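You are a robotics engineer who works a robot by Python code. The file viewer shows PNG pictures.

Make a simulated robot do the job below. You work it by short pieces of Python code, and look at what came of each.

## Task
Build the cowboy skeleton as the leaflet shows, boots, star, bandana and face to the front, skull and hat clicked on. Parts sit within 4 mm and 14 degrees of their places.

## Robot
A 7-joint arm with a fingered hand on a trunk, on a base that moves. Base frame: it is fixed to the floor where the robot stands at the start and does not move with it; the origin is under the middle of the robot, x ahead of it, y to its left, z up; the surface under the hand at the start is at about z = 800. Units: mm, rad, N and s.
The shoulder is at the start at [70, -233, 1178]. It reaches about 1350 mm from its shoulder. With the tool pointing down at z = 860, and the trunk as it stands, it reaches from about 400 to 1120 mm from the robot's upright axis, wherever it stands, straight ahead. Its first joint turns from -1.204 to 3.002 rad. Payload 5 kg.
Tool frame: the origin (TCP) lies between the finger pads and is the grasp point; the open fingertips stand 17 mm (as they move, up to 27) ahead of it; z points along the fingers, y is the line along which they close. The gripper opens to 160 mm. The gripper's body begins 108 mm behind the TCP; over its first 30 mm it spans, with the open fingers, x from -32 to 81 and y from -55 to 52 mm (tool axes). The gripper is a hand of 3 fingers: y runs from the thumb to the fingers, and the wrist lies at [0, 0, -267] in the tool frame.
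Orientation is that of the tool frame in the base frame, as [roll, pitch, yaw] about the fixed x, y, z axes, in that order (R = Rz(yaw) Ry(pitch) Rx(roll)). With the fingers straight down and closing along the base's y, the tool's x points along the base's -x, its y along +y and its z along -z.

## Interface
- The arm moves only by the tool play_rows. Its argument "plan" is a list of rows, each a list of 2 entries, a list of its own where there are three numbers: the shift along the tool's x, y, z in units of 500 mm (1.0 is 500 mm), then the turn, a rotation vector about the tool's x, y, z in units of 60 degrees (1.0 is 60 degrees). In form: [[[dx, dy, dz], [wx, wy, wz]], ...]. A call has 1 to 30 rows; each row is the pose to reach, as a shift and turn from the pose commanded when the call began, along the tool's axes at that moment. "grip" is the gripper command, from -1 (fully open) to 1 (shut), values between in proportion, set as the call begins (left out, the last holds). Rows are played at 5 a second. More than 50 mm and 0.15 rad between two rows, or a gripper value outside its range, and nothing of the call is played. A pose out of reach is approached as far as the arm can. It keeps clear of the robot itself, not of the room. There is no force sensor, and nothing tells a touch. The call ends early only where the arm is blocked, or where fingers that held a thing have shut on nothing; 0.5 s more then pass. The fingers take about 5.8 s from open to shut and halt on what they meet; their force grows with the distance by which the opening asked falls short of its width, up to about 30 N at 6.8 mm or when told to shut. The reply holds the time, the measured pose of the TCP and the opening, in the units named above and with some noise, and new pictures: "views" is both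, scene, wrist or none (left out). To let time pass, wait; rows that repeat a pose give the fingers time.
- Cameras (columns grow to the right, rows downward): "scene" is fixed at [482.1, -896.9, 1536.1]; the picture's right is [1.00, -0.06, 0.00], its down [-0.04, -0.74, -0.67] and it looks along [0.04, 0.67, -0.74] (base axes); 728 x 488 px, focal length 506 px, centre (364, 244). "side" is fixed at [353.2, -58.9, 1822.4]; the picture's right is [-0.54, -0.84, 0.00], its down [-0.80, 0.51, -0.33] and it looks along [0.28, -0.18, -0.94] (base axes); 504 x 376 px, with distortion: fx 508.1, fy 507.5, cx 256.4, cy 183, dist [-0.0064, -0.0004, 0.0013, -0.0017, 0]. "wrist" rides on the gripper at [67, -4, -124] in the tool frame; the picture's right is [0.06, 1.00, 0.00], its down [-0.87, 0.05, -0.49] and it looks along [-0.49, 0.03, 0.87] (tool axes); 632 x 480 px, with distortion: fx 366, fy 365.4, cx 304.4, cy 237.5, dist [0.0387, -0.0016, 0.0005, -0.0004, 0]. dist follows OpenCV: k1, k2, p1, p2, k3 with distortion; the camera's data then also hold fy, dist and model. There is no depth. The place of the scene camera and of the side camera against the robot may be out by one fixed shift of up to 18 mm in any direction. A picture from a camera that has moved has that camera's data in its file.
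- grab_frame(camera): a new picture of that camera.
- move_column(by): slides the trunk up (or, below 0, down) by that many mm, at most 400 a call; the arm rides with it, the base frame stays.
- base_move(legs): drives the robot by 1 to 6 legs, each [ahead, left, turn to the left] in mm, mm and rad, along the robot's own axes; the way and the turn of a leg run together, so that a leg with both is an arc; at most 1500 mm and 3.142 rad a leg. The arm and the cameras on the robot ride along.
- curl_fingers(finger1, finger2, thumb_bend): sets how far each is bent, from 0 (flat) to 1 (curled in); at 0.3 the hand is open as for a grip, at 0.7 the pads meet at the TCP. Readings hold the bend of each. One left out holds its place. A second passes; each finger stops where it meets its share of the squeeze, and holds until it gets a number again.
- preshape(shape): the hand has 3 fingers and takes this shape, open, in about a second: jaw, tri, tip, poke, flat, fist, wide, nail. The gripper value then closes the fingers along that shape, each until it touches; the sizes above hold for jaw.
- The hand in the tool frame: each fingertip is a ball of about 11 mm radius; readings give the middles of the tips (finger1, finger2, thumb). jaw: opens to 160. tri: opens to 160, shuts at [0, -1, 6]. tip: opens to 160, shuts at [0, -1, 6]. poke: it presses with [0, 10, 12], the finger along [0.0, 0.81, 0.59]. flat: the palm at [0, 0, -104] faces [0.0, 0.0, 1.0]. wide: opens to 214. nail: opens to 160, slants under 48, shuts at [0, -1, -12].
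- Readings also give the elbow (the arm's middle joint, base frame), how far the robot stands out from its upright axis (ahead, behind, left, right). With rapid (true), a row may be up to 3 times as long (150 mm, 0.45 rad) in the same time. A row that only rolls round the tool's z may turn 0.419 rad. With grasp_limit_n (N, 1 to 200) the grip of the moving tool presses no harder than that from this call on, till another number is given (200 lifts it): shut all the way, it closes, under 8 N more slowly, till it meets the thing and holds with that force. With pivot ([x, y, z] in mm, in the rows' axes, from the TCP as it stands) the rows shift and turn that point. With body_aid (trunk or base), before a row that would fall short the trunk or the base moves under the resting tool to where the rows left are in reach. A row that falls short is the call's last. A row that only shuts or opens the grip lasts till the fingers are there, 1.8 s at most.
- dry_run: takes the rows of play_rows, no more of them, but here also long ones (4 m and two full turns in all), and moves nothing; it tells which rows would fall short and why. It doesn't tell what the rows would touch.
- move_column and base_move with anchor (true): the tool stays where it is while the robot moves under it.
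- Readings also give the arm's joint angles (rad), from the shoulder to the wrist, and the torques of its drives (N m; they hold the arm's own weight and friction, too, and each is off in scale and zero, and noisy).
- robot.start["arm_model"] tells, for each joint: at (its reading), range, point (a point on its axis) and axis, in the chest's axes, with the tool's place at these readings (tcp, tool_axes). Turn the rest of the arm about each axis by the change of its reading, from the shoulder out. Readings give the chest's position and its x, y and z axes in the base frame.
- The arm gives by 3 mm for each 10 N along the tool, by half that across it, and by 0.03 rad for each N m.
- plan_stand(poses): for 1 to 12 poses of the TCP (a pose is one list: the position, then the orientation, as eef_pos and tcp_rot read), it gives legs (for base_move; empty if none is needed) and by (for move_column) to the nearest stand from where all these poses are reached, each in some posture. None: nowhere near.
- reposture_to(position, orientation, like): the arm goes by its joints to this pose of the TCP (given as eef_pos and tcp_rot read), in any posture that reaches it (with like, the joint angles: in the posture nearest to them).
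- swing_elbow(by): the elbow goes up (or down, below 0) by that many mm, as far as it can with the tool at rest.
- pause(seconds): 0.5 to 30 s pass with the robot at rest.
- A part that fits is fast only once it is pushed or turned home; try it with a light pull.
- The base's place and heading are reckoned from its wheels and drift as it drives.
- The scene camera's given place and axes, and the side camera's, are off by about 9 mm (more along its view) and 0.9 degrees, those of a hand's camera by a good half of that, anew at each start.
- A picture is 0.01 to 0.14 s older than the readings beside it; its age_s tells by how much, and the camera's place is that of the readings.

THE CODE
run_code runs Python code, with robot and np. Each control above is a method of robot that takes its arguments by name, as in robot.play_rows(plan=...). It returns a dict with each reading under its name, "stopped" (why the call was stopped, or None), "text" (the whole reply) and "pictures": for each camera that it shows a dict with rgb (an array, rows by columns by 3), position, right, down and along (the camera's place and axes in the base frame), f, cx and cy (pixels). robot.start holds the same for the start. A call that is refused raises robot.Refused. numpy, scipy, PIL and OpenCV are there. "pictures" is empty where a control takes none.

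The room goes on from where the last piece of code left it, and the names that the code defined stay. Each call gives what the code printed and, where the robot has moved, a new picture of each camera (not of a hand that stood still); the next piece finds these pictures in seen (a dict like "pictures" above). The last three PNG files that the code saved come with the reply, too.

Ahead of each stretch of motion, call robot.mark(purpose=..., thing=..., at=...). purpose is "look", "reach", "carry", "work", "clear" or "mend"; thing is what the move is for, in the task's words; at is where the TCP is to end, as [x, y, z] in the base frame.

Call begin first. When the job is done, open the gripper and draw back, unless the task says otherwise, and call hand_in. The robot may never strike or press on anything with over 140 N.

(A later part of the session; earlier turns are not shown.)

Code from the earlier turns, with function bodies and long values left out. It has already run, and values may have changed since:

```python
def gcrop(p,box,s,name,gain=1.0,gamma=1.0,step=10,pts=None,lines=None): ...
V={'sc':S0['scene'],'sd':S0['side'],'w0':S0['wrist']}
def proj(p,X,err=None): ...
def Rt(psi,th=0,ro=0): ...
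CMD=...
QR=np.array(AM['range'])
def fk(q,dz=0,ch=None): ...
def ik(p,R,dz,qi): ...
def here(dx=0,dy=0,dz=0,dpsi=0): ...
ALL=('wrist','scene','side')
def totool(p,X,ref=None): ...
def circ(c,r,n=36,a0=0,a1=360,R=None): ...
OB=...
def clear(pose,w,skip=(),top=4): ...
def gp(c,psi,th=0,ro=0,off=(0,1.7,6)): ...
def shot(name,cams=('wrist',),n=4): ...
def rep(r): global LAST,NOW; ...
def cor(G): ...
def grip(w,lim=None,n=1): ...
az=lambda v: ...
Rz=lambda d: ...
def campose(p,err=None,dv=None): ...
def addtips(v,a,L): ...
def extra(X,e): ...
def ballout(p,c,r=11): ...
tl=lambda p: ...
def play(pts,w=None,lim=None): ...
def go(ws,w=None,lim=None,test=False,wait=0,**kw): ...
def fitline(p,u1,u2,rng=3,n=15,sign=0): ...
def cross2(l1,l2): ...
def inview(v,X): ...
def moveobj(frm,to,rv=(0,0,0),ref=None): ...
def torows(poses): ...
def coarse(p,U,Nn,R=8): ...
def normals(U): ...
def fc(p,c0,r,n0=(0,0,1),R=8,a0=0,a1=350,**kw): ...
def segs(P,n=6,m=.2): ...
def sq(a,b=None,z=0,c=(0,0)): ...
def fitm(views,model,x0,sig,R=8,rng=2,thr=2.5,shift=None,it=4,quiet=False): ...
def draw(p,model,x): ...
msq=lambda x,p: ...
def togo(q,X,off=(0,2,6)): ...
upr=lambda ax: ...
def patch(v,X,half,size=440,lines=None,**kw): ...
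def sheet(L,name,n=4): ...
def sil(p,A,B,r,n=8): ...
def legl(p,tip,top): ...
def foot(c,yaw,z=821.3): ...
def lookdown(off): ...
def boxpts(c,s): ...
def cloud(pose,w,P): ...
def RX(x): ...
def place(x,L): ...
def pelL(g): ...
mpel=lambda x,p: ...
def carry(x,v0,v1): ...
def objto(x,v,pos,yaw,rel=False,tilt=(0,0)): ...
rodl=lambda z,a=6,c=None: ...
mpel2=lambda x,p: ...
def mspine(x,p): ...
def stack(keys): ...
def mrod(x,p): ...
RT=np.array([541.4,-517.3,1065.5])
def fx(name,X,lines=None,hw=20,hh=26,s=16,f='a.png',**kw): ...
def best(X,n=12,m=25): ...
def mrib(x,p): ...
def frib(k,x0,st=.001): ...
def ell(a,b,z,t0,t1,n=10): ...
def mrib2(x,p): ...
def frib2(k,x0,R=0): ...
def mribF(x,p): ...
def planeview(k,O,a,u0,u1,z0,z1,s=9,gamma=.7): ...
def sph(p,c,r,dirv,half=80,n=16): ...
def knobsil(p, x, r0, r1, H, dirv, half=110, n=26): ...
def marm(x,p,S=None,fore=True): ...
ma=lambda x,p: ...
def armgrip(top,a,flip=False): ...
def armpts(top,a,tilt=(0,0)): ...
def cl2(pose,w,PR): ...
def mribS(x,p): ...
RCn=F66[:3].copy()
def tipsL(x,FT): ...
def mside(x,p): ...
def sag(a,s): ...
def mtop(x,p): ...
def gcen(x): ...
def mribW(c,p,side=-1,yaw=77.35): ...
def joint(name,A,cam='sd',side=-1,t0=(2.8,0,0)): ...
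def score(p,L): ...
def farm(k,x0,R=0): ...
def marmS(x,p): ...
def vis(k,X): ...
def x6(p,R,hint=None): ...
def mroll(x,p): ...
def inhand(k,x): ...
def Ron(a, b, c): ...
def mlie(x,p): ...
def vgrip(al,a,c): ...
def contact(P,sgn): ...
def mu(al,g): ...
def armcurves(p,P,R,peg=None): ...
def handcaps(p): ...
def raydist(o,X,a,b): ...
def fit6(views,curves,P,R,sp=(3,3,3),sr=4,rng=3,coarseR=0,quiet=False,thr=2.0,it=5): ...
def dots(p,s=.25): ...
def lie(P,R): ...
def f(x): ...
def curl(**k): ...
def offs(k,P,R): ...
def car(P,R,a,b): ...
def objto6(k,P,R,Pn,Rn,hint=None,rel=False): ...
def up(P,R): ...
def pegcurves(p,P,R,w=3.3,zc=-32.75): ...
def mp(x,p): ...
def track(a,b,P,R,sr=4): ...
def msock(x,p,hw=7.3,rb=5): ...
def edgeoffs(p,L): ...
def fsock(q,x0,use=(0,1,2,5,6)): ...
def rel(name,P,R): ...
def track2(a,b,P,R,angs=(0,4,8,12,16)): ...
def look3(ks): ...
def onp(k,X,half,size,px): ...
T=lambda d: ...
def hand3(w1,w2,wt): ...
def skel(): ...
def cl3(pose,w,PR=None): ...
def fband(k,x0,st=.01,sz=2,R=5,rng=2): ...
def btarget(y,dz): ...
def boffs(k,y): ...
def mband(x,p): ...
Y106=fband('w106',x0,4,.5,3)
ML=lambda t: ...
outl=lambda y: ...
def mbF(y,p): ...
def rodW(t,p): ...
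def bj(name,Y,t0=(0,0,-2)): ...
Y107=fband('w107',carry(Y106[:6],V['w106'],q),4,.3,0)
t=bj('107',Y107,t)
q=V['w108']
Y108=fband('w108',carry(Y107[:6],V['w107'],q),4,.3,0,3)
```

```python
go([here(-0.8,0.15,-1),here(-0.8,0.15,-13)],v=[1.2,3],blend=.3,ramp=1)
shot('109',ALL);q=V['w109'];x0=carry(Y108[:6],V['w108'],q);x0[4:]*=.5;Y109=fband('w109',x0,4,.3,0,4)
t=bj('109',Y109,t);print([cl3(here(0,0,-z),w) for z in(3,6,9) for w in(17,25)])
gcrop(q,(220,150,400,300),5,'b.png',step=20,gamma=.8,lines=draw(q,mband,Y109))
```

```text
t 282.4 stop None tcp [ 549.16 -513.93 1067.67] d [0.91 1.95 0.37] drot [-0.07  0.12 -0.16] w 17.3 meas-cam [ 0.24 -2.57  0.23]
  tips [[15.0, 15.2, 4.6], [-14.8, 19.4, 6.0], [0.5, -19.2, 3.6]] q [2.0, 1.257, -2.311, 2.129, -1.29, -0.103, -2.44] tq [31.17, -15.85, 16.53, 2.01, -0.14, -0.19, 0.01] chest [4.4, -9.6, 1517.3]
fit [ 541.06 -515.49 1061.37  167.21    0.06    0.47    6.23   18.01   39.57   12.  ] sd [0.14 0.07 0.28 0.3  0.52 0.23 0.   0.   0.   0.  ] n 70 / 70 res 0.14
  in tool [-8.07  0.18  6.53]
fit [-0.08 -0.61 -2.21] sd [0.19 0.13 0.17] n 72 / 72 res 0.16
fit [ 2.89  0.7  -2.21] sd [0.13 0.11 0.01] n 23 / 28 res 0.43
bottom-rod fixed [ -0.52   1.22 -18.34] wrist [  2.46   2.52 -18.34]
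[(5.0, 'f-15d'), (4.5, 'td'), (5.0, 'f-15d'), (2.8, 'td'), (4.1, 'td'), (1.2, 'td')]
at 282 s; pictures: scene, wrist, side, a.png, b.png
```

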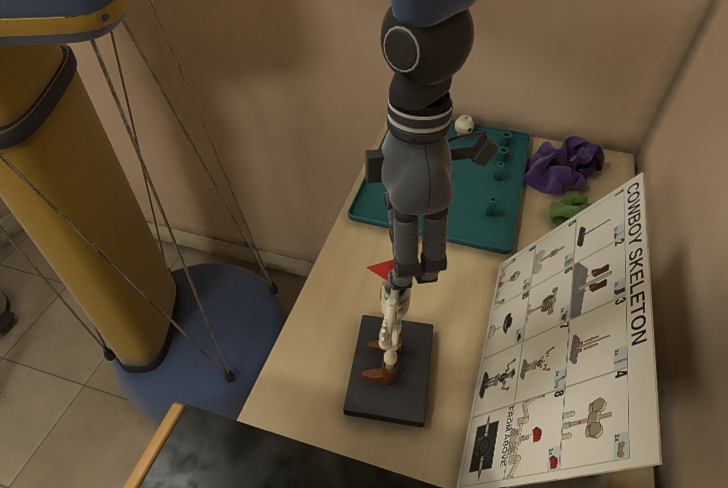

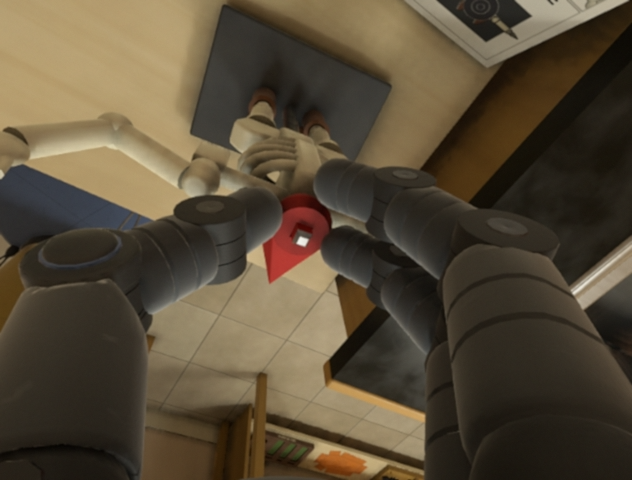

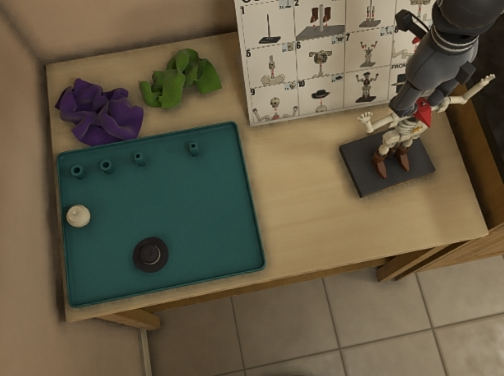

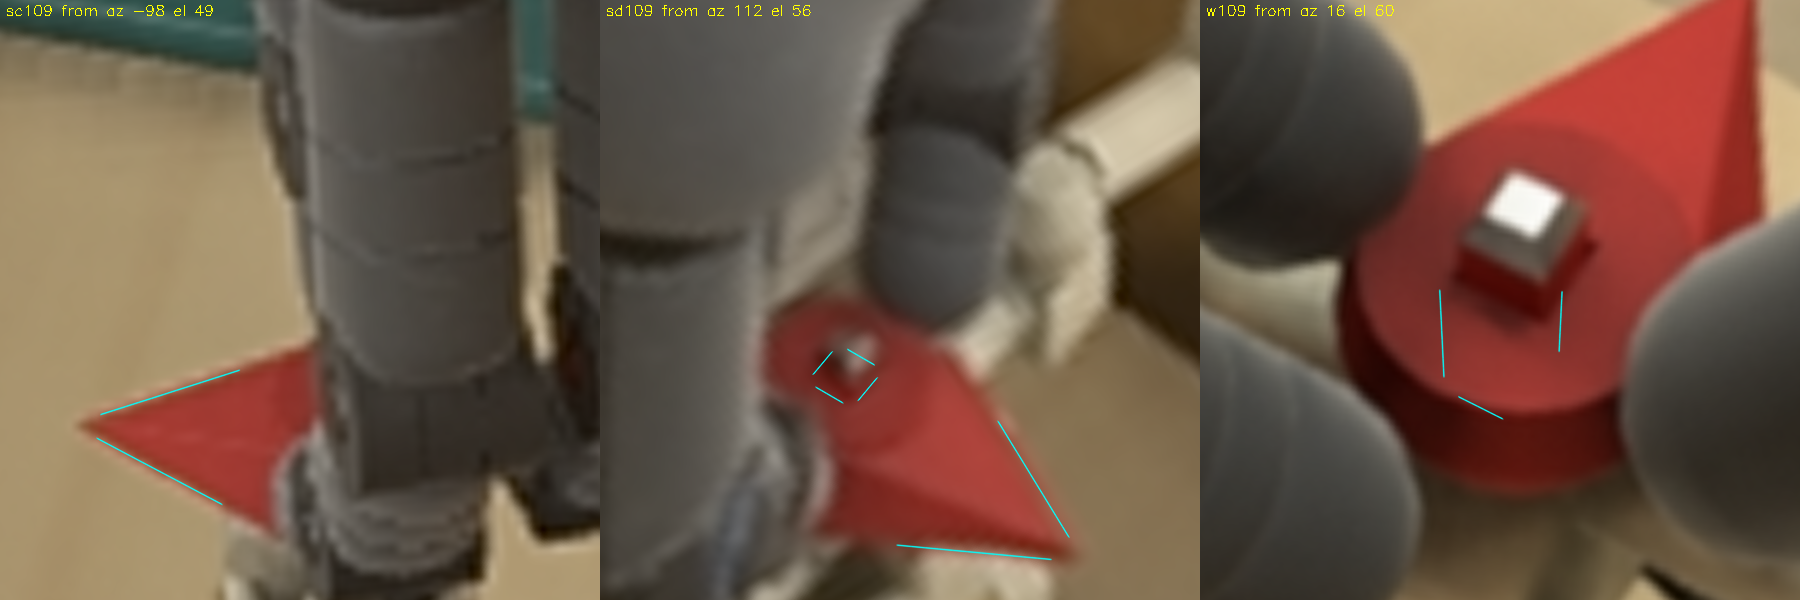

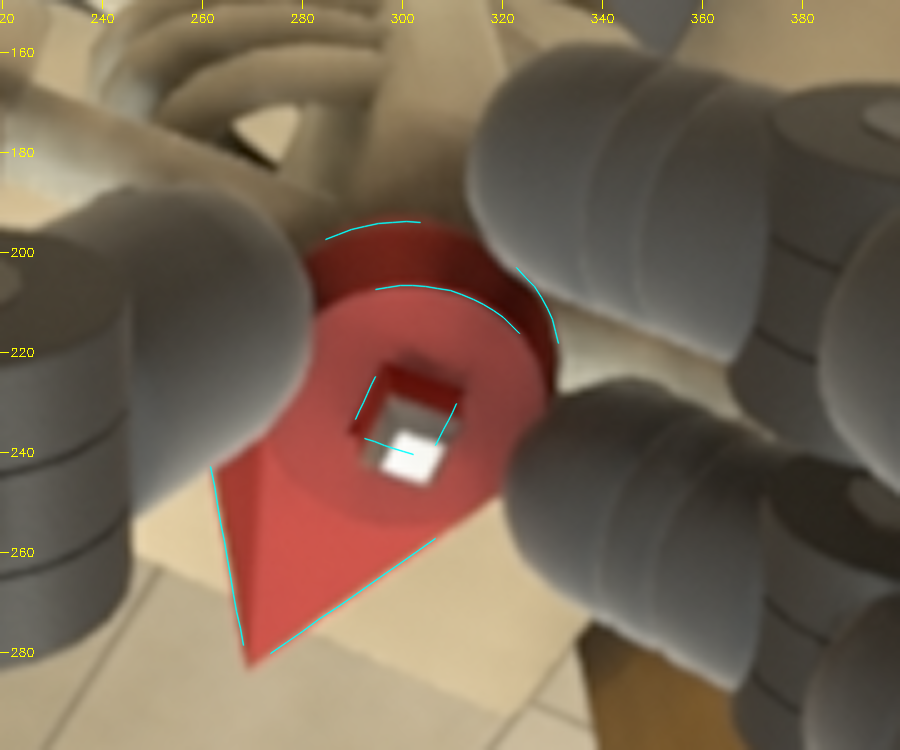

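```python
SKc=np.array([767.6,86.1,835.]);Bv=best(SKc,40,20);print([(b[0],b[1]) for b in Bv])
def vis2(k,X):
    p=V[k];u=proj(p,X).round().astype(int);c=p['f32'][u[1]-4:u[1]+5,u[0]-4:u[0]+5].mean((0,1));return c[0]>110 and c[0]>1.1*c[2]
ks=[b[1] for b in Bv if vis2(b[1],SKc)];print(ks)
V['scK']=stack(['sc85','sc86','sc87','sc88','sc89','sc90','sc91','sc92'])
sheet([patch(k,SKc,38,380,gamma=.8) for k in ks[:14]+['sdT','scK']],'b.png')
```

```text
[(199, 'w100'), (199, 'w99'), (207, 'w101'), (209, 'w4'), (219, 'w98'), (224, 'w25'), (224, 'w26'), (224, 'w3'), (236, 'w27'), (238, 'w35'), (249, 'w36'), (260, 'w24'), (266, 'w34'), (284, 'w2'), (418, 'w1'), (419, 'w0'), (578, 'w10'), (578, 'w11'), (618, 'w9'), (647, 'w12'), (672, 'w5'), (749, 'w97'), (753, 'w93'), (754, 'w89'), (754, 'w92'), (755, 'w90'), (755, 'w91'), (756, 'w95'), (756, 'w96'), (757, 'w94'), (759, 'w88'), (761, 'w87'), (768, 'w65'), (778, 'w13'), (791, 'w38'), (800, 'w37'), (820, 'w63'), (821, 'w16'), (823, 'w52'), (833, 'w62')]
['w4', 'w98', 'w25', 'w26', 'w3', 'w27', 'w24', 'w2', 'w1', 'w0', 'w5', 'w97', 'w65', 'w63', 'w52', 'w62']
at 282 s; pictures: b.png
```

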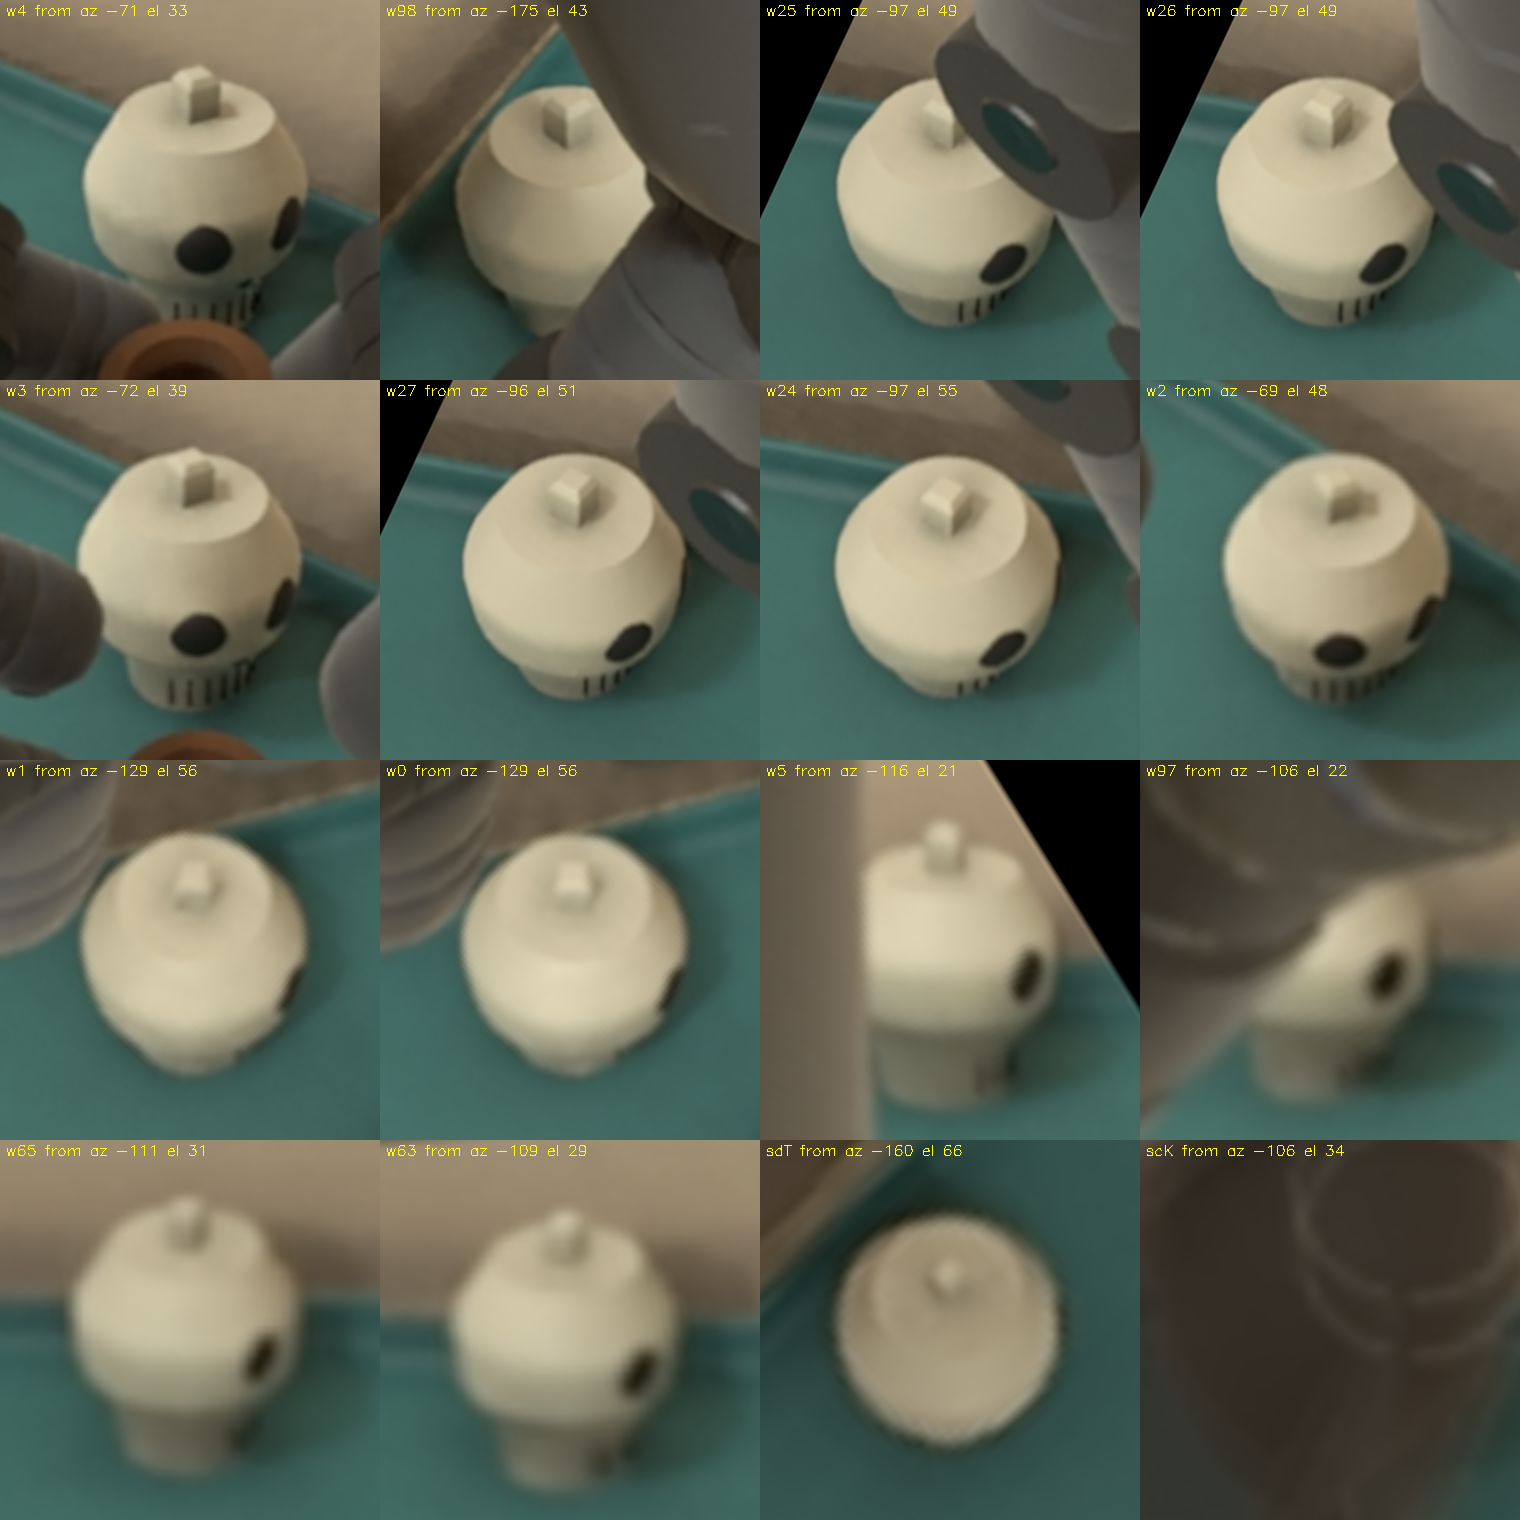

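```python
def hull(p,P,R,rings,n=48,a0=-180,a1=172.5):
    X=np.vstack([circ((0,0,z),r,91) for z,r in rings])@R.T+P;c=P+R[:,2]*np.mean([z for z,_ in rings])
    o,_=campose(p);v=o-c;D=np.linalg.norm(v);v/=D;a=R[:,2]-v*(R[:,2]@v);a/=np.linalg.norm(a);b=np.cross(v,a)
    Q=X-o;Q=Q/(-(Q@v))[:,None]*D;Q=np.c_[Q@a,Q@b];ph=np.radians(np.arange(0,360,2));N=np.c_[np.cos(ph),np.sin(ph)];h=(Q@N.T).max(0)
    t=np.radians(np.linspace(a0,a1,n));T=np.c_[np.cos(t),np.sin(t)];cs=T@N.T;rr=np.where(cs>.2,h/np.maximum(cs,.2),1e3).min(1)
    return c+rr[:,None]*(T[:,:1]*a+T[:,1:]*b)
def eye(a,r,z,w,h):
    t=np.radians(np.linspace(0,337.5,16));return np.c_[0*t+r,w*np.cos(t),z+h*np.sin(t)]@Rz(a).T
def mskull(x,p):
    rt,ze,re,zl,rl,rj,rb,zb,ea,er,ez,ew,eh=x[6:19];R=RX(x);a=az(campose(p)[0]-x[:3])-x[3]
    L=[hull(p,x[:3],R,[(0,rt),(ze,re),(zl,rl)]),hull(p,x[:3],R,[(zl-1,rj),(zb,rb)],20,130,230)]+place(x,[circ((0,0,0),rt,20,a-80,a+80)])
    return L+place(x,[eye(s*ea,er,ez,ew,eh) for s in(1,-1)])
SS=np.array([15,-18,22.5,-31,18,15,13,-47,26,21.3,-20,5.6,5.8]);out=[]
for k in('w2','w3','w4'):
    y=fitm([V[k]],mskull,np.r_[767.5,86.1,853,-41,0,0,SS],[3,3,.01,4,.01,.01,1,2,1,2,1.5,1,1,1,3,.7,2,1,1],rng=3,thr=1.5);out.append(y)
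sheet([patch(k,SKc,36,600,gamma=.8,lines=mskull(y,V[k])+place(y,sq(6.8)+sq(6.8,z=7)+sq(4.5,z=8.5))) for k,y in zip(('w2','w3','w4'),out)],'a.png')
```

```text
fit [768.83  86.32 853.   -41.4   -0.     0.    15.03 -14.26  22.43 -28.19  19.47  15.    13.02 -45.66  25.44  20.91 -17.67   4.95   5.07] sd [0.07 0.1  0.01 0.52 0.01 0.01 0.07 0.47 0.12 0.57 0.32 1.   0.33 0.59 0.5  0.25 0.41 0.13 0.17] n 119 / 120 res 0.16
fit [767.49  86.3  853.   -41.15   0.     0.    14.95 -12.57  21.97 -28.76  17.56  15.    12.6  -45.99  25.72  20.88 -17.36   5.12   5.29] sd [0.06 0.09 0.01 0.46 0.01 0.01 0.06 0.31 0.11 0.53 0.38 1.   0.32 0.41 0.43 0.19 0.24 0.11 0.12] n 120 / 120 res 0.17
fit [766.71  91.93 853.   -41.42  -0.    -0.    12.68 -17.18  23.01 -30.23  21.38  15.    11.41 -47.34  25.35  21.88 -21.59   5.33   5.56] sd [0.07 0.15 0.01 0.48 0.01 0.01 0.09 0.28 0.09 0.32 0.28 1.   0.37 0.42 0.44 0.2  0.23 0.11 0.1 ] n 120 / 120 res 0.32
at 282 s; pictures: a.png
```

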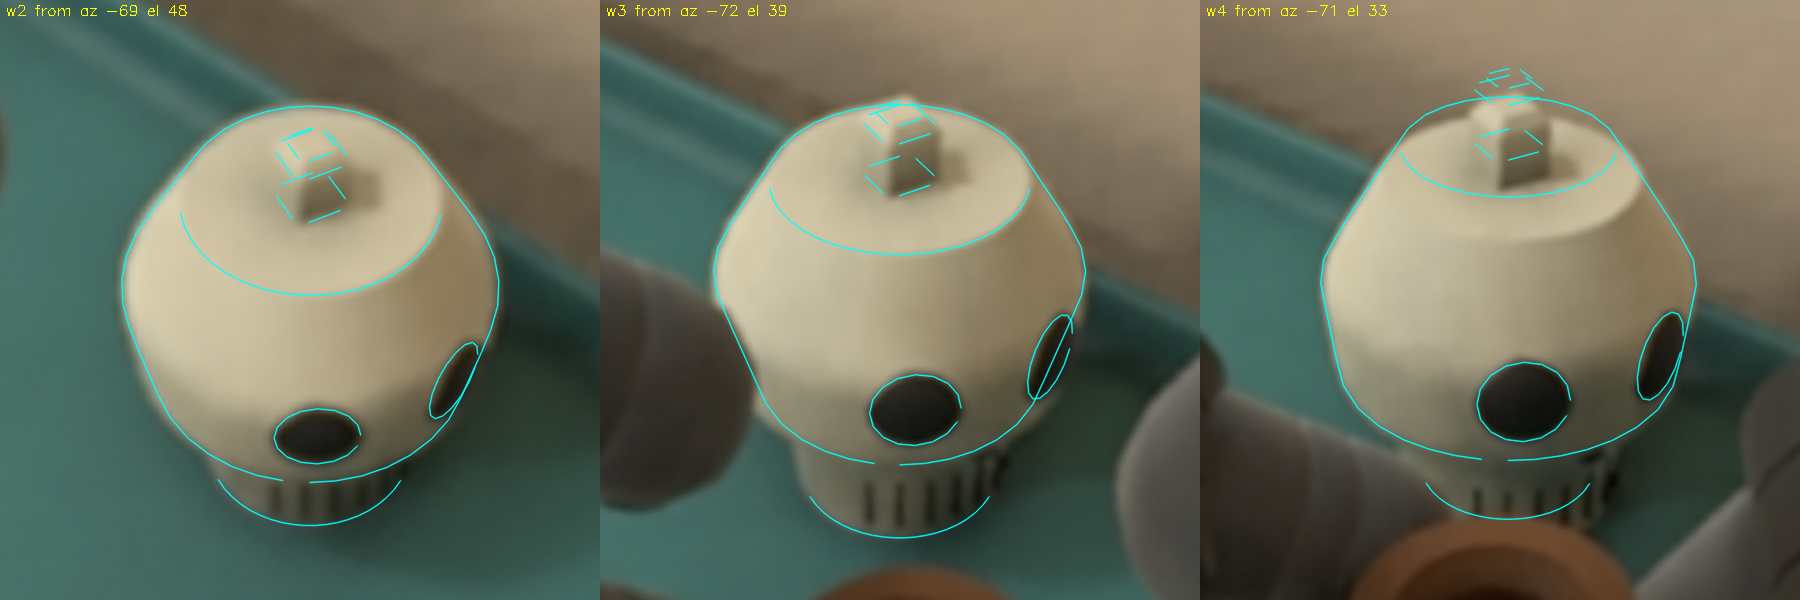

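```python
print(CMD,NOW,LAST.keys() if hasattr(LAST,'keys') else LAST)
print(ALL)
shot('110',ALL)
```

```text
{'p': array([ 548.25, -515.88, 1067.3 ]), 'R': array([[ 0.99,  0.12, -0.02],
       [ 0.12, -0.99, -0.07],
       [-0.02,  0.07, -1.  ]]), 'a': array([366.72,   1.33,  -3.77])} (array([ 549.16, -513.93, 1067.67]), array([[ 0.99,  0.12, -0.02],
       [ 0.11, -0.99, -0.07],
       [-0.03,  0.07, -1.  ]])) dict_keys(['stopped', 'text', 'time', 'eef_pos', 'tcp_rot', 'grip_width', 'shape', 'bend', 'fingertips', 'joint angles', 'joint torques', 'elbow', "joints allow a turn about the tool's z of", 'trunk travel left (down, up)', 'robot x, y, heading', 'stands out', 'chest position', 'chest axes', 'pictures'])
('wrist', 'scene', 'side')
at 282 s; pictures: none, as the robot has not moved
```

```python
print(OB)
fx('110',RT+[0,0,-15],hw=45,hh=45,s=9)
```

```text
{'skull': ([768.2, 86.2, 832], [768.2, 86.2, 836], 24), 'rod': ([541, -517.8, 820], [541, -517.8, 1063], 4.5), 'post': ([541, -517.8, 820], [541, -517.8, 922], 6.5), 'rib': (array([ 525.33, -559.6 , 1026.88]), array([ 558.25, -473.9 , 1026.88]), 11), 'bootM': ([535.8, -541.4, 825], [535.8, -541.4, 858], 12), 'bootP': ([546.4, -492.8, 825], [546.4, -492.8, 858], 12), 'legP': ([546.4, -492.5, 835], [546.4, -492.5, 931], 6), 'legM': ([535.2, -542.8, 835], [535.2, -542.8, 931], 6), 'ribtop': (array([ 530.27, -514.98, 1029.  ]), array([ 551.73, -519.82, 1029.  ]), 7), 'ribs': (array([ 541.79, -516.75, 1010.88]), array([ 541.79, -516.75,  990.88]), 27), 'hat': ([635, -5, 815], [635, -5, 825], 36)}
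at 282 s; pictures: a.png
```

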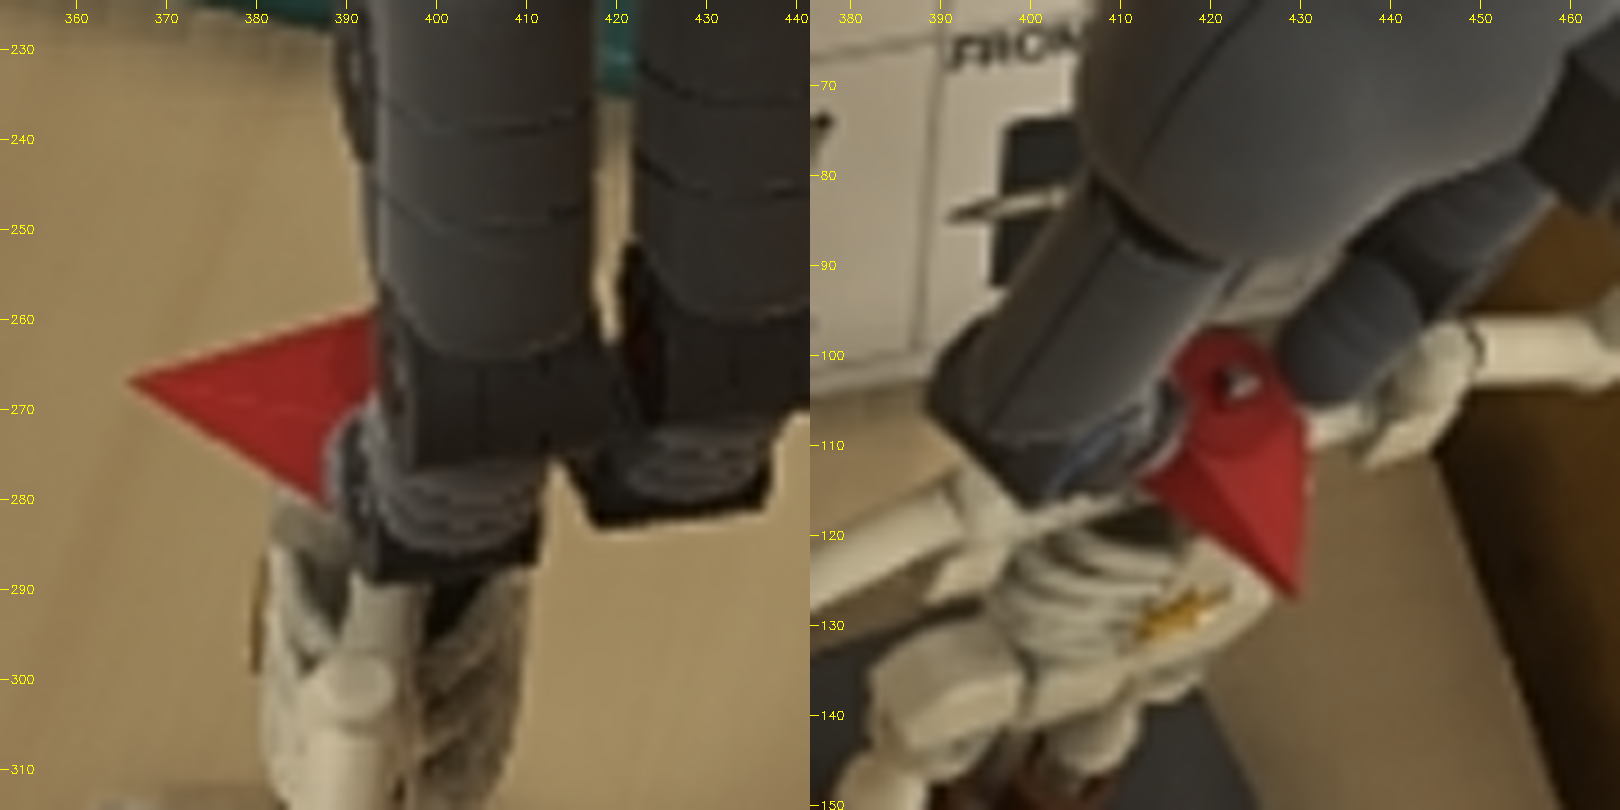

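```python
for dz in (0,-3,-4.5,-6,-8):
    print(dz,[cl3(here(dz=dz),w) for w in (17,25,30,40,56)])
print(LAST['fingertips'],LAST['bend'],LAST['joint angles'])
```

```text
0 [(5.0, 'f-15d'), (6.2, 'td'), (4.3, 'td'), (0.7, 'td'), (-3.3, 'td')]
-3 [(5.0, 'f-15d'), (4.5, 'td'), (2.6, 'td'), (-1.1, 'td'), (-5.5, 'td')]
-4.5 [(5.1, 'f-15d'), (3.7, 'td'), (1.8, 'td'), (-1.9, 'td'), (-6.6, 'td')]
-6 [(5.0, 'f-15d'), (2.8, 'td'), (1.0, 'td'), (-2.6, 'td'), (-7.5, 'td')]
-8 [(4.6, 'td'), (1.7, 'td'), (-0.1, 'td'), (-3.7, 'td'), (-8.5, 'td')]
[[15.0, 15.2, 4.6], [-14.8, 19.4, 6.0], [0.5, -19.2, 3.6]] [0.68, 0.65, 0.66] [2.0, 1.257, -2.311, 2.129, -1.29, -0.103, -2.44]
at 282 s; pictures: none, as the robot has not moved
```

```python
robot.mark(purpose='carry',thing='bandana',at=list(here(dz=-5)[:3]))
go([here(dz=-5)],v=3)
robot.mark(purpose='clear',thing='bandana',at=[548,-516,1150])
grip(25.5)
shot('111',ALL)
fx('111',RT+[0,0,-15],hw=45,hh=45,s=9)
print(LAST['fingertips'])
```

```text
t 283.4 stop None tcp [ 547.71 -516.16 1064.12] d [-0.55 -0.29  1.82] drot [ 0.02  0.1  -0.13] w 17.3 meas-cam [ 0.09 -0.54 -0.02]
  tips [[15.0, 15.2, 4.6], [-14.8, 19.4, 6.0], [0.5, -19.2, 3.6]] q [1.995, 1.258, -2.311, 2.128, -1.283, -0.106, -2.442] tq [30.42, -16.32, 16.74, 1.79, -0.28, -0.26, -0.04] chest [4.4, -9.7, 1517.3]
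t 284.4 stop None tcp [ 547.72 -516.18 1064.21] d [-0.53 -0.31  1.91] drot [ 0.02  0.09 -0.13] w 24.8 meas-cam [ 0.08 -0.52 -0.01]
  tips [[15.1, 21.7, 6.7], [-14.7, 23.6, 6.3], [-0.1, -23.4, 5.0]] q [1.995, 1.258, -2.311, 2.128, -1.285, -0.108, -2.442] tq [30.79, -15.91, 16.3, 1.84, -0.36, -0.21, -0.08] chest [4.4, -9.7, 1517.3]
[[15.1, 21.7, 6.7], [-14.7, 23.6, 6.3], [-0.1, -23.4, 5.0]]
at 284 s; pictures: scene, wrist, side, a.png
```

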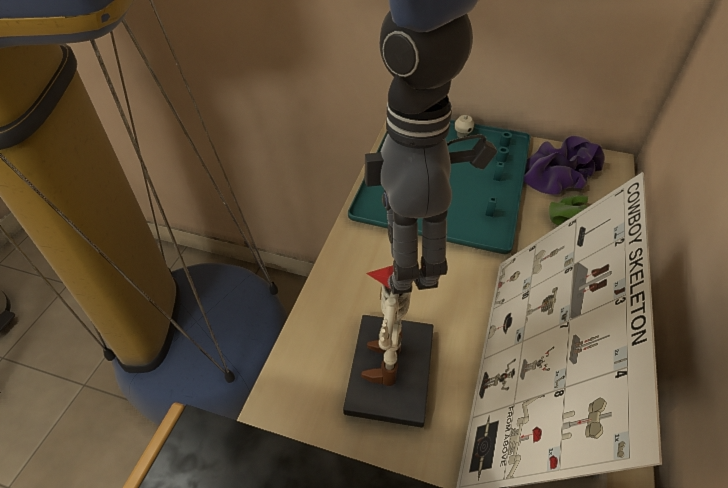

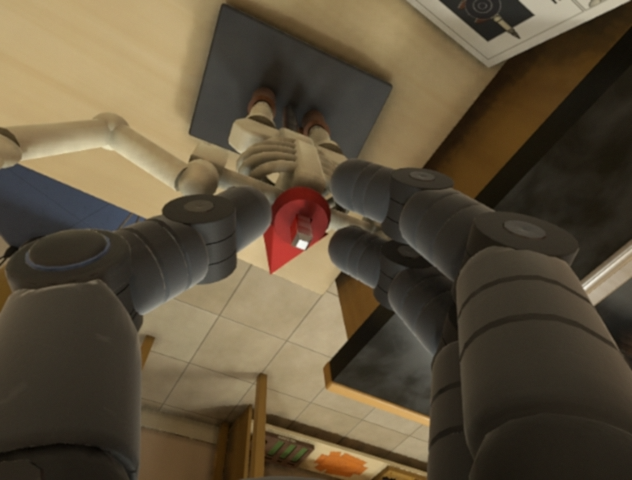

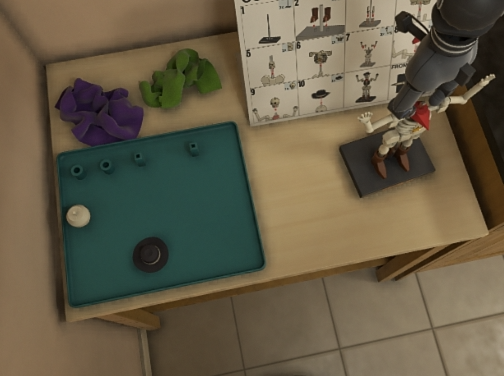

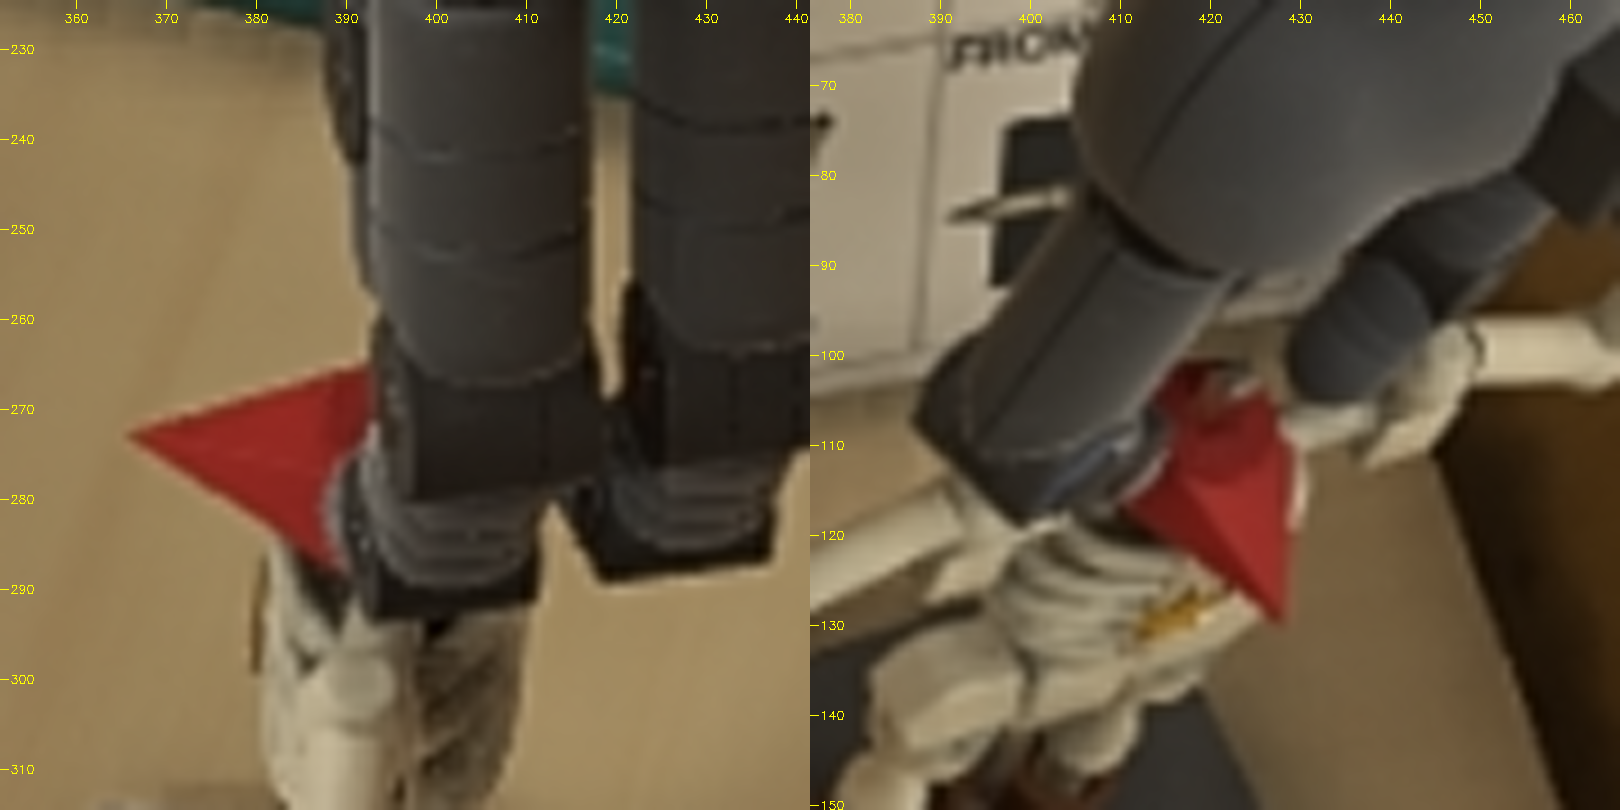

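```python
for k,z in (('110',1059.2),('111',1048)):
    y=fitm([V['sc'+k],V['sd'+k]],mbF,np.r_[RT[:2],z,167.3,0,0],[1,1,4,5,.01,.01],R=0,rng=2.5)
SKT=np.array([767.8,86.3,853])
for psi in (215,229,240,255,270):
    q=gp(SKT+[0,0,-14],psi,0,-2,(0,2,5.2));print(psi,q,clear(q,58,skip=('skull',)))
print(LAST["joints allow a turn about the tool's z of"],QR)
qi=np.array(LAST['joint angles'])
for P,psi in ((SKT+[0,0,-9],229),(SKT+[0,0,-9],255),(RT+[0,0,20],77),(RT+[0,0,20],103),(RT+[0,0,20],437)):
    print(psi,ik(P,Rt(psi,0,-2),330,qi))
```

```text
fit [ 540.8  -516.58 1059.34  165.94    0.     -0.  ] sd [0.2  0.27 0.18 0.7  0.01 0.01] n 72 / 72 res 0.15
fit [ 540.85 -517.01 1048.83  166.91    0.     -0.  ] sd [0.18 0.27 0.17 0.68 0.01 0.01] n 72 / 72 res 0.12
215 [769.05  84.51 844.13 215.     0.    -2.  ] [(9.9, 'wall', 'f-15m'), (104.1, 'hat', 'f15d'), (506.7, 'rib', 'cam'), (532.9, 'legP', 'cam')]
229 [769.45  84.87 844.13 229.     0.    -2.  ] [(15.5, 'wall', 'wrist'), (94.8, 'hat', 'f15d'), (500.2, 'rib', 'cam'), (526.6, 'legP', 'cam')]
240 [769.69  85.21 844.13 240.     0.    -2.  ] [(12.8, 'wall', 'wrist'), (87.1, 'hat', 'f15d'), (498.5, 'rib', 'cam'), (525.0, 'legP', 'cam')]
255 [769.91  85.74 844.13 255.     0.    -2.  ] [(9.0, 'wall', 'wrist'), (75.9, 'hat', 'f15d'), (501.0, 'rib', 'cam'), (527.6, 'legP', 'cam')]
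270 [769.98  86.3  844.13 270.     0.    -2.  ] [(5.4, 'wall', 'wrist'), (67.6, 'hat', 'f15d'), (508.8, 'rib', 'cam'), (535.6, 'legP', 'cam')]
[5.411, -0.524] [[-1.15  2.97]
 [-0.4   2.57]
 [-2.57  2.57]
 [ 0.03  2.51]
 [-1.47  1.47]
 [-2.01  2.01]
 [-3.    3.  ]]
229 (array([ 1.39,  0.13, -1.97,  1.31, -1.1 , -0.03,  0.35]), np.float64(0.020646577075235168))
255 (array([ 1.4 ,  0.11, -1.99,  1.3 , -1.11, -0.02, -0.1 ]), np.float64(0.02156078571946605))
77 (array([ 2.16,  0.97, -2.57,  2.36, -1.25, -0.29, -3.  ]), np.float64(131.02355638499424))
103 (array([ 1.96,  0.84, -2.48,  2.51, -1.47, -0.58, -3.  ]), np.float64(196.18292152744766))
437 (array([ 2.16,  0.97, -2.57,  2.36, -1.25, -0.29, -3.  ]), np.float64(131.02355638305767))
at 284 s; pictures: none, as the robot has not moved
```

```python
GS=gp(SKT+[0,0,-14],229,0,-2,(0,2,5.2))
ws=[here(dz=45),np.r_[548,-514,1160,360,0,-2],np.r_[610,-330,1160,320,0,-2],GS+[-10,-25,170,6,0,0],GS+[0,0,75,0,0,0]]
pts=go(ws,test=True,v=[18,30,40,40,30],wv=8)
print([cl3(p,25)[0] for p in pts[:16]]);print([clear(p,25,skip=('rod','rib','ribtop','ribs'),top=1)[0] for p in pts[-8:]])
q,_=ik(GS[:3],Rt(*GS[3:]),330,qi);print(fk(q,330)[2:])
```

```text
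26 rows: every row is in reach
[5.9, 11.1, 22.1, 42.3, 68.0, 59.8, 43.5, 45.7, 43.5, 61.2, 80.1, 101.1, 129.1, 163.0, 199.7, 238.3]
[(135.5, 'wall', 'wrist'), (100.0, 'wall', 'wrist'), (65.0, 'wall', 'wrist'), (40.4, 'wall', 'wrist'), (30.8, 'wall', 'wrist'), (23.1, 'wall', 'wrist'), (17.4, 'wall', 'wrist'), (15.5, 'wall', 'wrist')]
(array([[  69.81, -145.2 , 1507.66],
       [  69.82, -233.11, 1507.68],
       [ 234.22, -254.63, 1477.84],
       [ 619.62, -270.38, 1393.03],
       [ 781.73,   75.48, 1204.66],
       [ 776.44,   78.67, 1110.68],
       [ 775.06,   79.93, 1055.71]]), array([[ 0.  , -1.  ,  0.  ],
       [-0.18,  0.  , -0.98],
       [ 0.98, -0.13, -0.18],
       [ 0.21,  0.39,  0.9 ],
       [ 0.93, -0.36, -0.06],
       [ 0.36,  0.93,  0.01],
       [-0.03,  0.02, -1.  ]]))
at 284 s; pictures: scene, wrist, side
```

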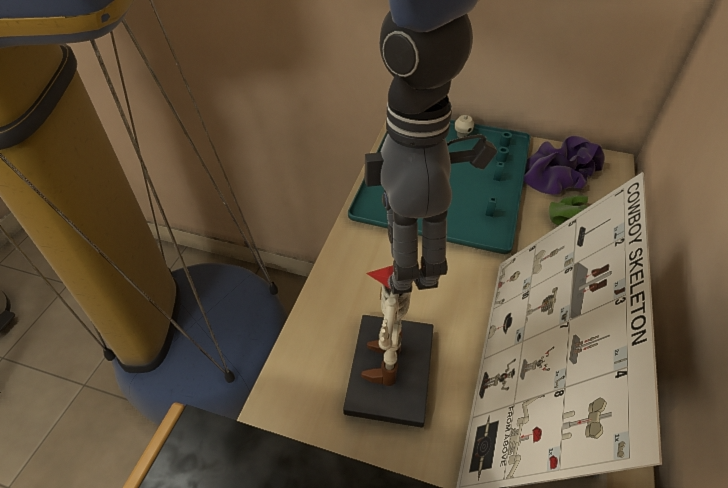

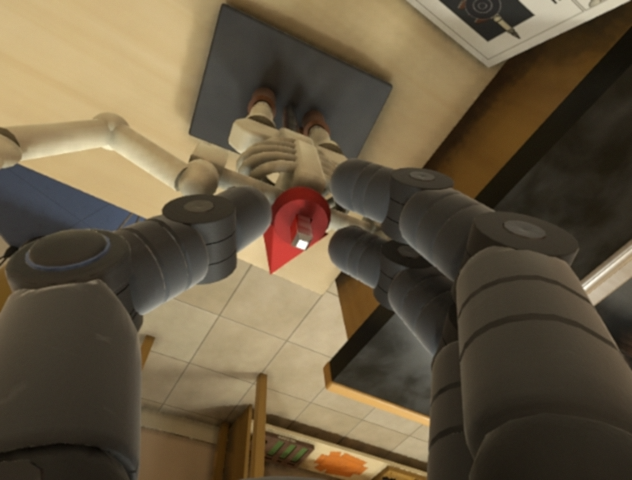

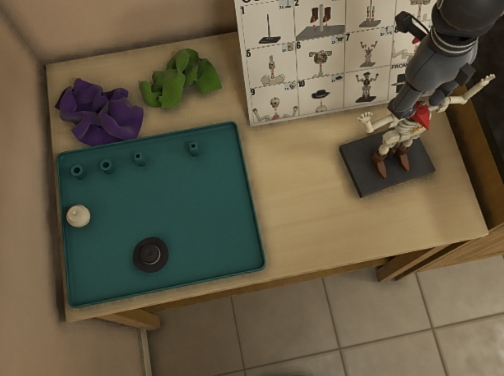

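```python
GS=gp(SKT+[0,0,-13.5],229,2,-2,(0,2,5.2))
ws=[here(dz=45),np.r_[548,-514,1160,360,0,-2],np.r_[610,-330,1160,320,1,-2],GS+[-12,-30,170,6,0,0],GS+[0,0,70,0,0,0]]
robot.mark(purpose='reach',thing='skull',at=list(GS[:3]))
go(ws,v=[18,30,40,40,28],wv=8)
shot('112',ALL)
x=fitm([V['w112']],mskull,np.r_[SKT,-41.3,0,0,out[0][6:]],np.r_[3,3,1,3,.01,.01,[.001]*13],R=6)
print(totool(V['w112'],x[:3]))
sheet([patch('w112',SKT+[0,0,-15],40,700,lines=mskull(x,V['w112'])),patch('w112',SKT+[0,0,-15],40,700)],'a.png')
```

```text
t 290.5 stop None tcp [768.08  84.43 914.59] d [-1.25 -0.31 -0.04] drot [-0.26  0.09 -0.19] w 25.7 meas-cam [-1.58 -0.63  1.11]
  tips [[15.7, 22.8, 5.7], [-14.9, 22.8, 5.1], [-0.1, -23.4, 5.0]] q [1.463, 0.175, -1.941, 1.436, -1.131, -0.04, 0.414] tq [59.6, -0.47, 17.65, 1.45, 0.02, -0.12, -0.01] chest [8.7, -2.3, 1521.1]
fit [767.85  85.31 853.32 -41.89  -0.     0.    15.03 -14.26  22.43 -28.19  19.47  15.    13.02 -45.66  25.44  20.91 -17.67   4.95   5.07] sd [0.09 0.11 0.38 0.58 0.01 0.01 0.   0.   0.   0.   0.   0.   0.   0.   0.   0.   0.   0.   0.  ] n 111 / 120 res 0.7
[ 1.36 -1.28 61.25]
at 291 s; pictures: scene, wrist, side, a.png
```

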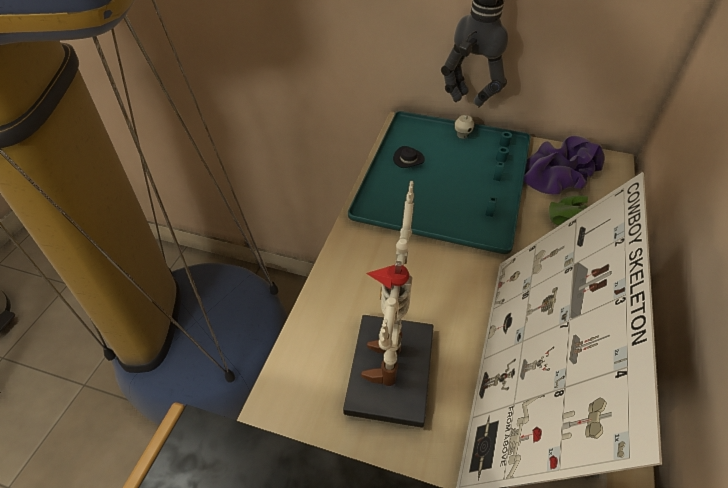

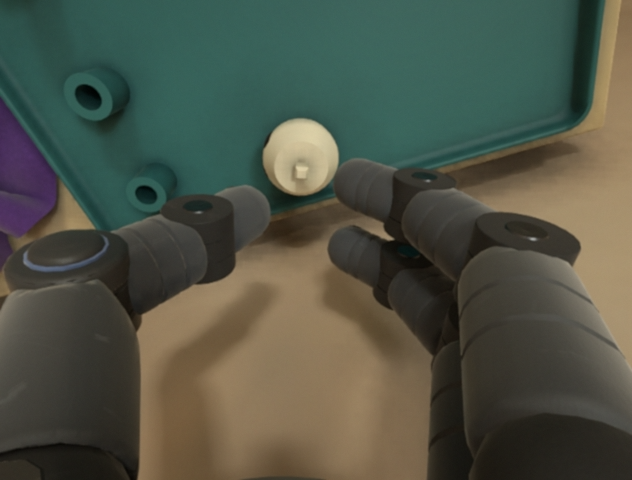

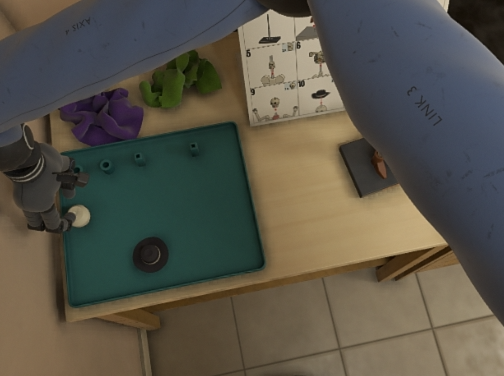

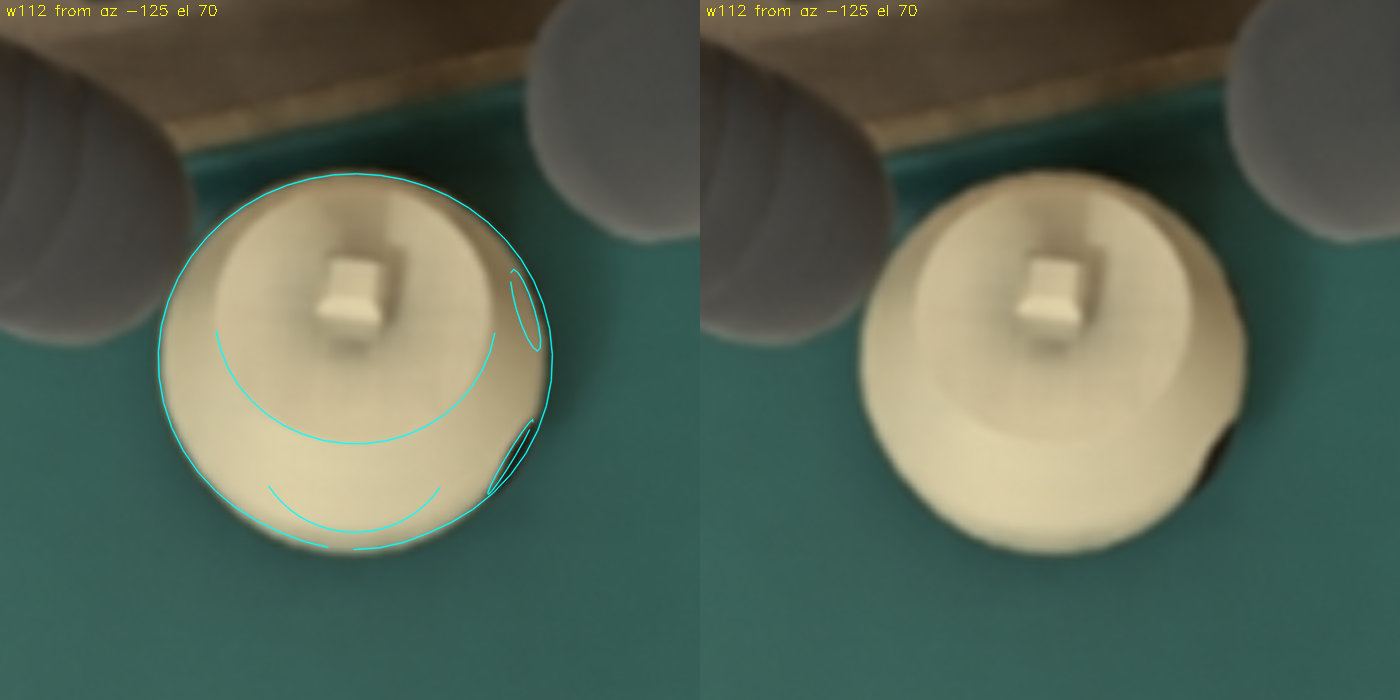

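```python
def msk2(x,p):
    rt,re,z1,z2,pw,ph=x[6:12];R=RX(x);a=az(R.T@(campose(p)[0]-x[:3]))
    L=[hull(p,x[:3],R,[(0,rt),(z1,re),(z2,re),(-28.2,19.5)])]
    L+=place(x,[circ((0,0,0),rt,12,a+50,a+150),circ((0,0,0),rt,12,a-150,a-50)])
    if np.linalg.norm(campose(p)[0]-x[:3])<300:L+=place(x,sq(pw,z=ph))
    return L
x=fitm([V['w112']],msk2,np.r_[SKT,-41.3,0,0,15.3,22,-12,-20,5.3,8.5],[3,3,.3,4,.01,.01,1,1,3,3,1,2],R=6)
print(totool(V['w112'],x[:3]),togo(V['w112'],x[:3]+[0,0,-15],(0,2,5.2)))
B=best(SKT,12);print(B)
L=[patch('w112',SKT+[0,0,-15],36,420,lines=msk2(x,V['w112']))]
for _,k,_ in B[1:12]:L.append(patch(k,SKT+[0,0,-18],36,420))
sheet(L,'a.png')
```

```text
fit [767.62  85.45 852.99 -40.99   0.     0.    14.77  21.54 -11.74 -20.51   5.08   7.57] sd [0.09 0.13 0.3  2.17 0.01 0.01 0.06 0.11 0.43 0.66 0.14 0.38] n 95 / 96 res 0.15
[ 1.41 -1.02 61.58] [  1.07  -0.52 -71.47]
[(189, 'w100', [110.0, 404.0]), (189, 'w99', [105.0, 403.0]), (196, 'w101', [129.0, 378.0]), (200, 'w4', [296.0, 329.0]), (203, 'w112', [301.0, 169.0]), (207, 'w98', [147.0, 358.0]), (211, 'w25', [557.0, 222.0]), (211, 'w26', [557.0, 222.0]), (213, 'w3', [298.0, 285.0]), (222, 'w27', [547.0, 200.0]), (225, 'w35', [468.0, 270.0]), (236, 'w36', [464.0, 253.0])]
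at 291 s; pictures: a.png
```

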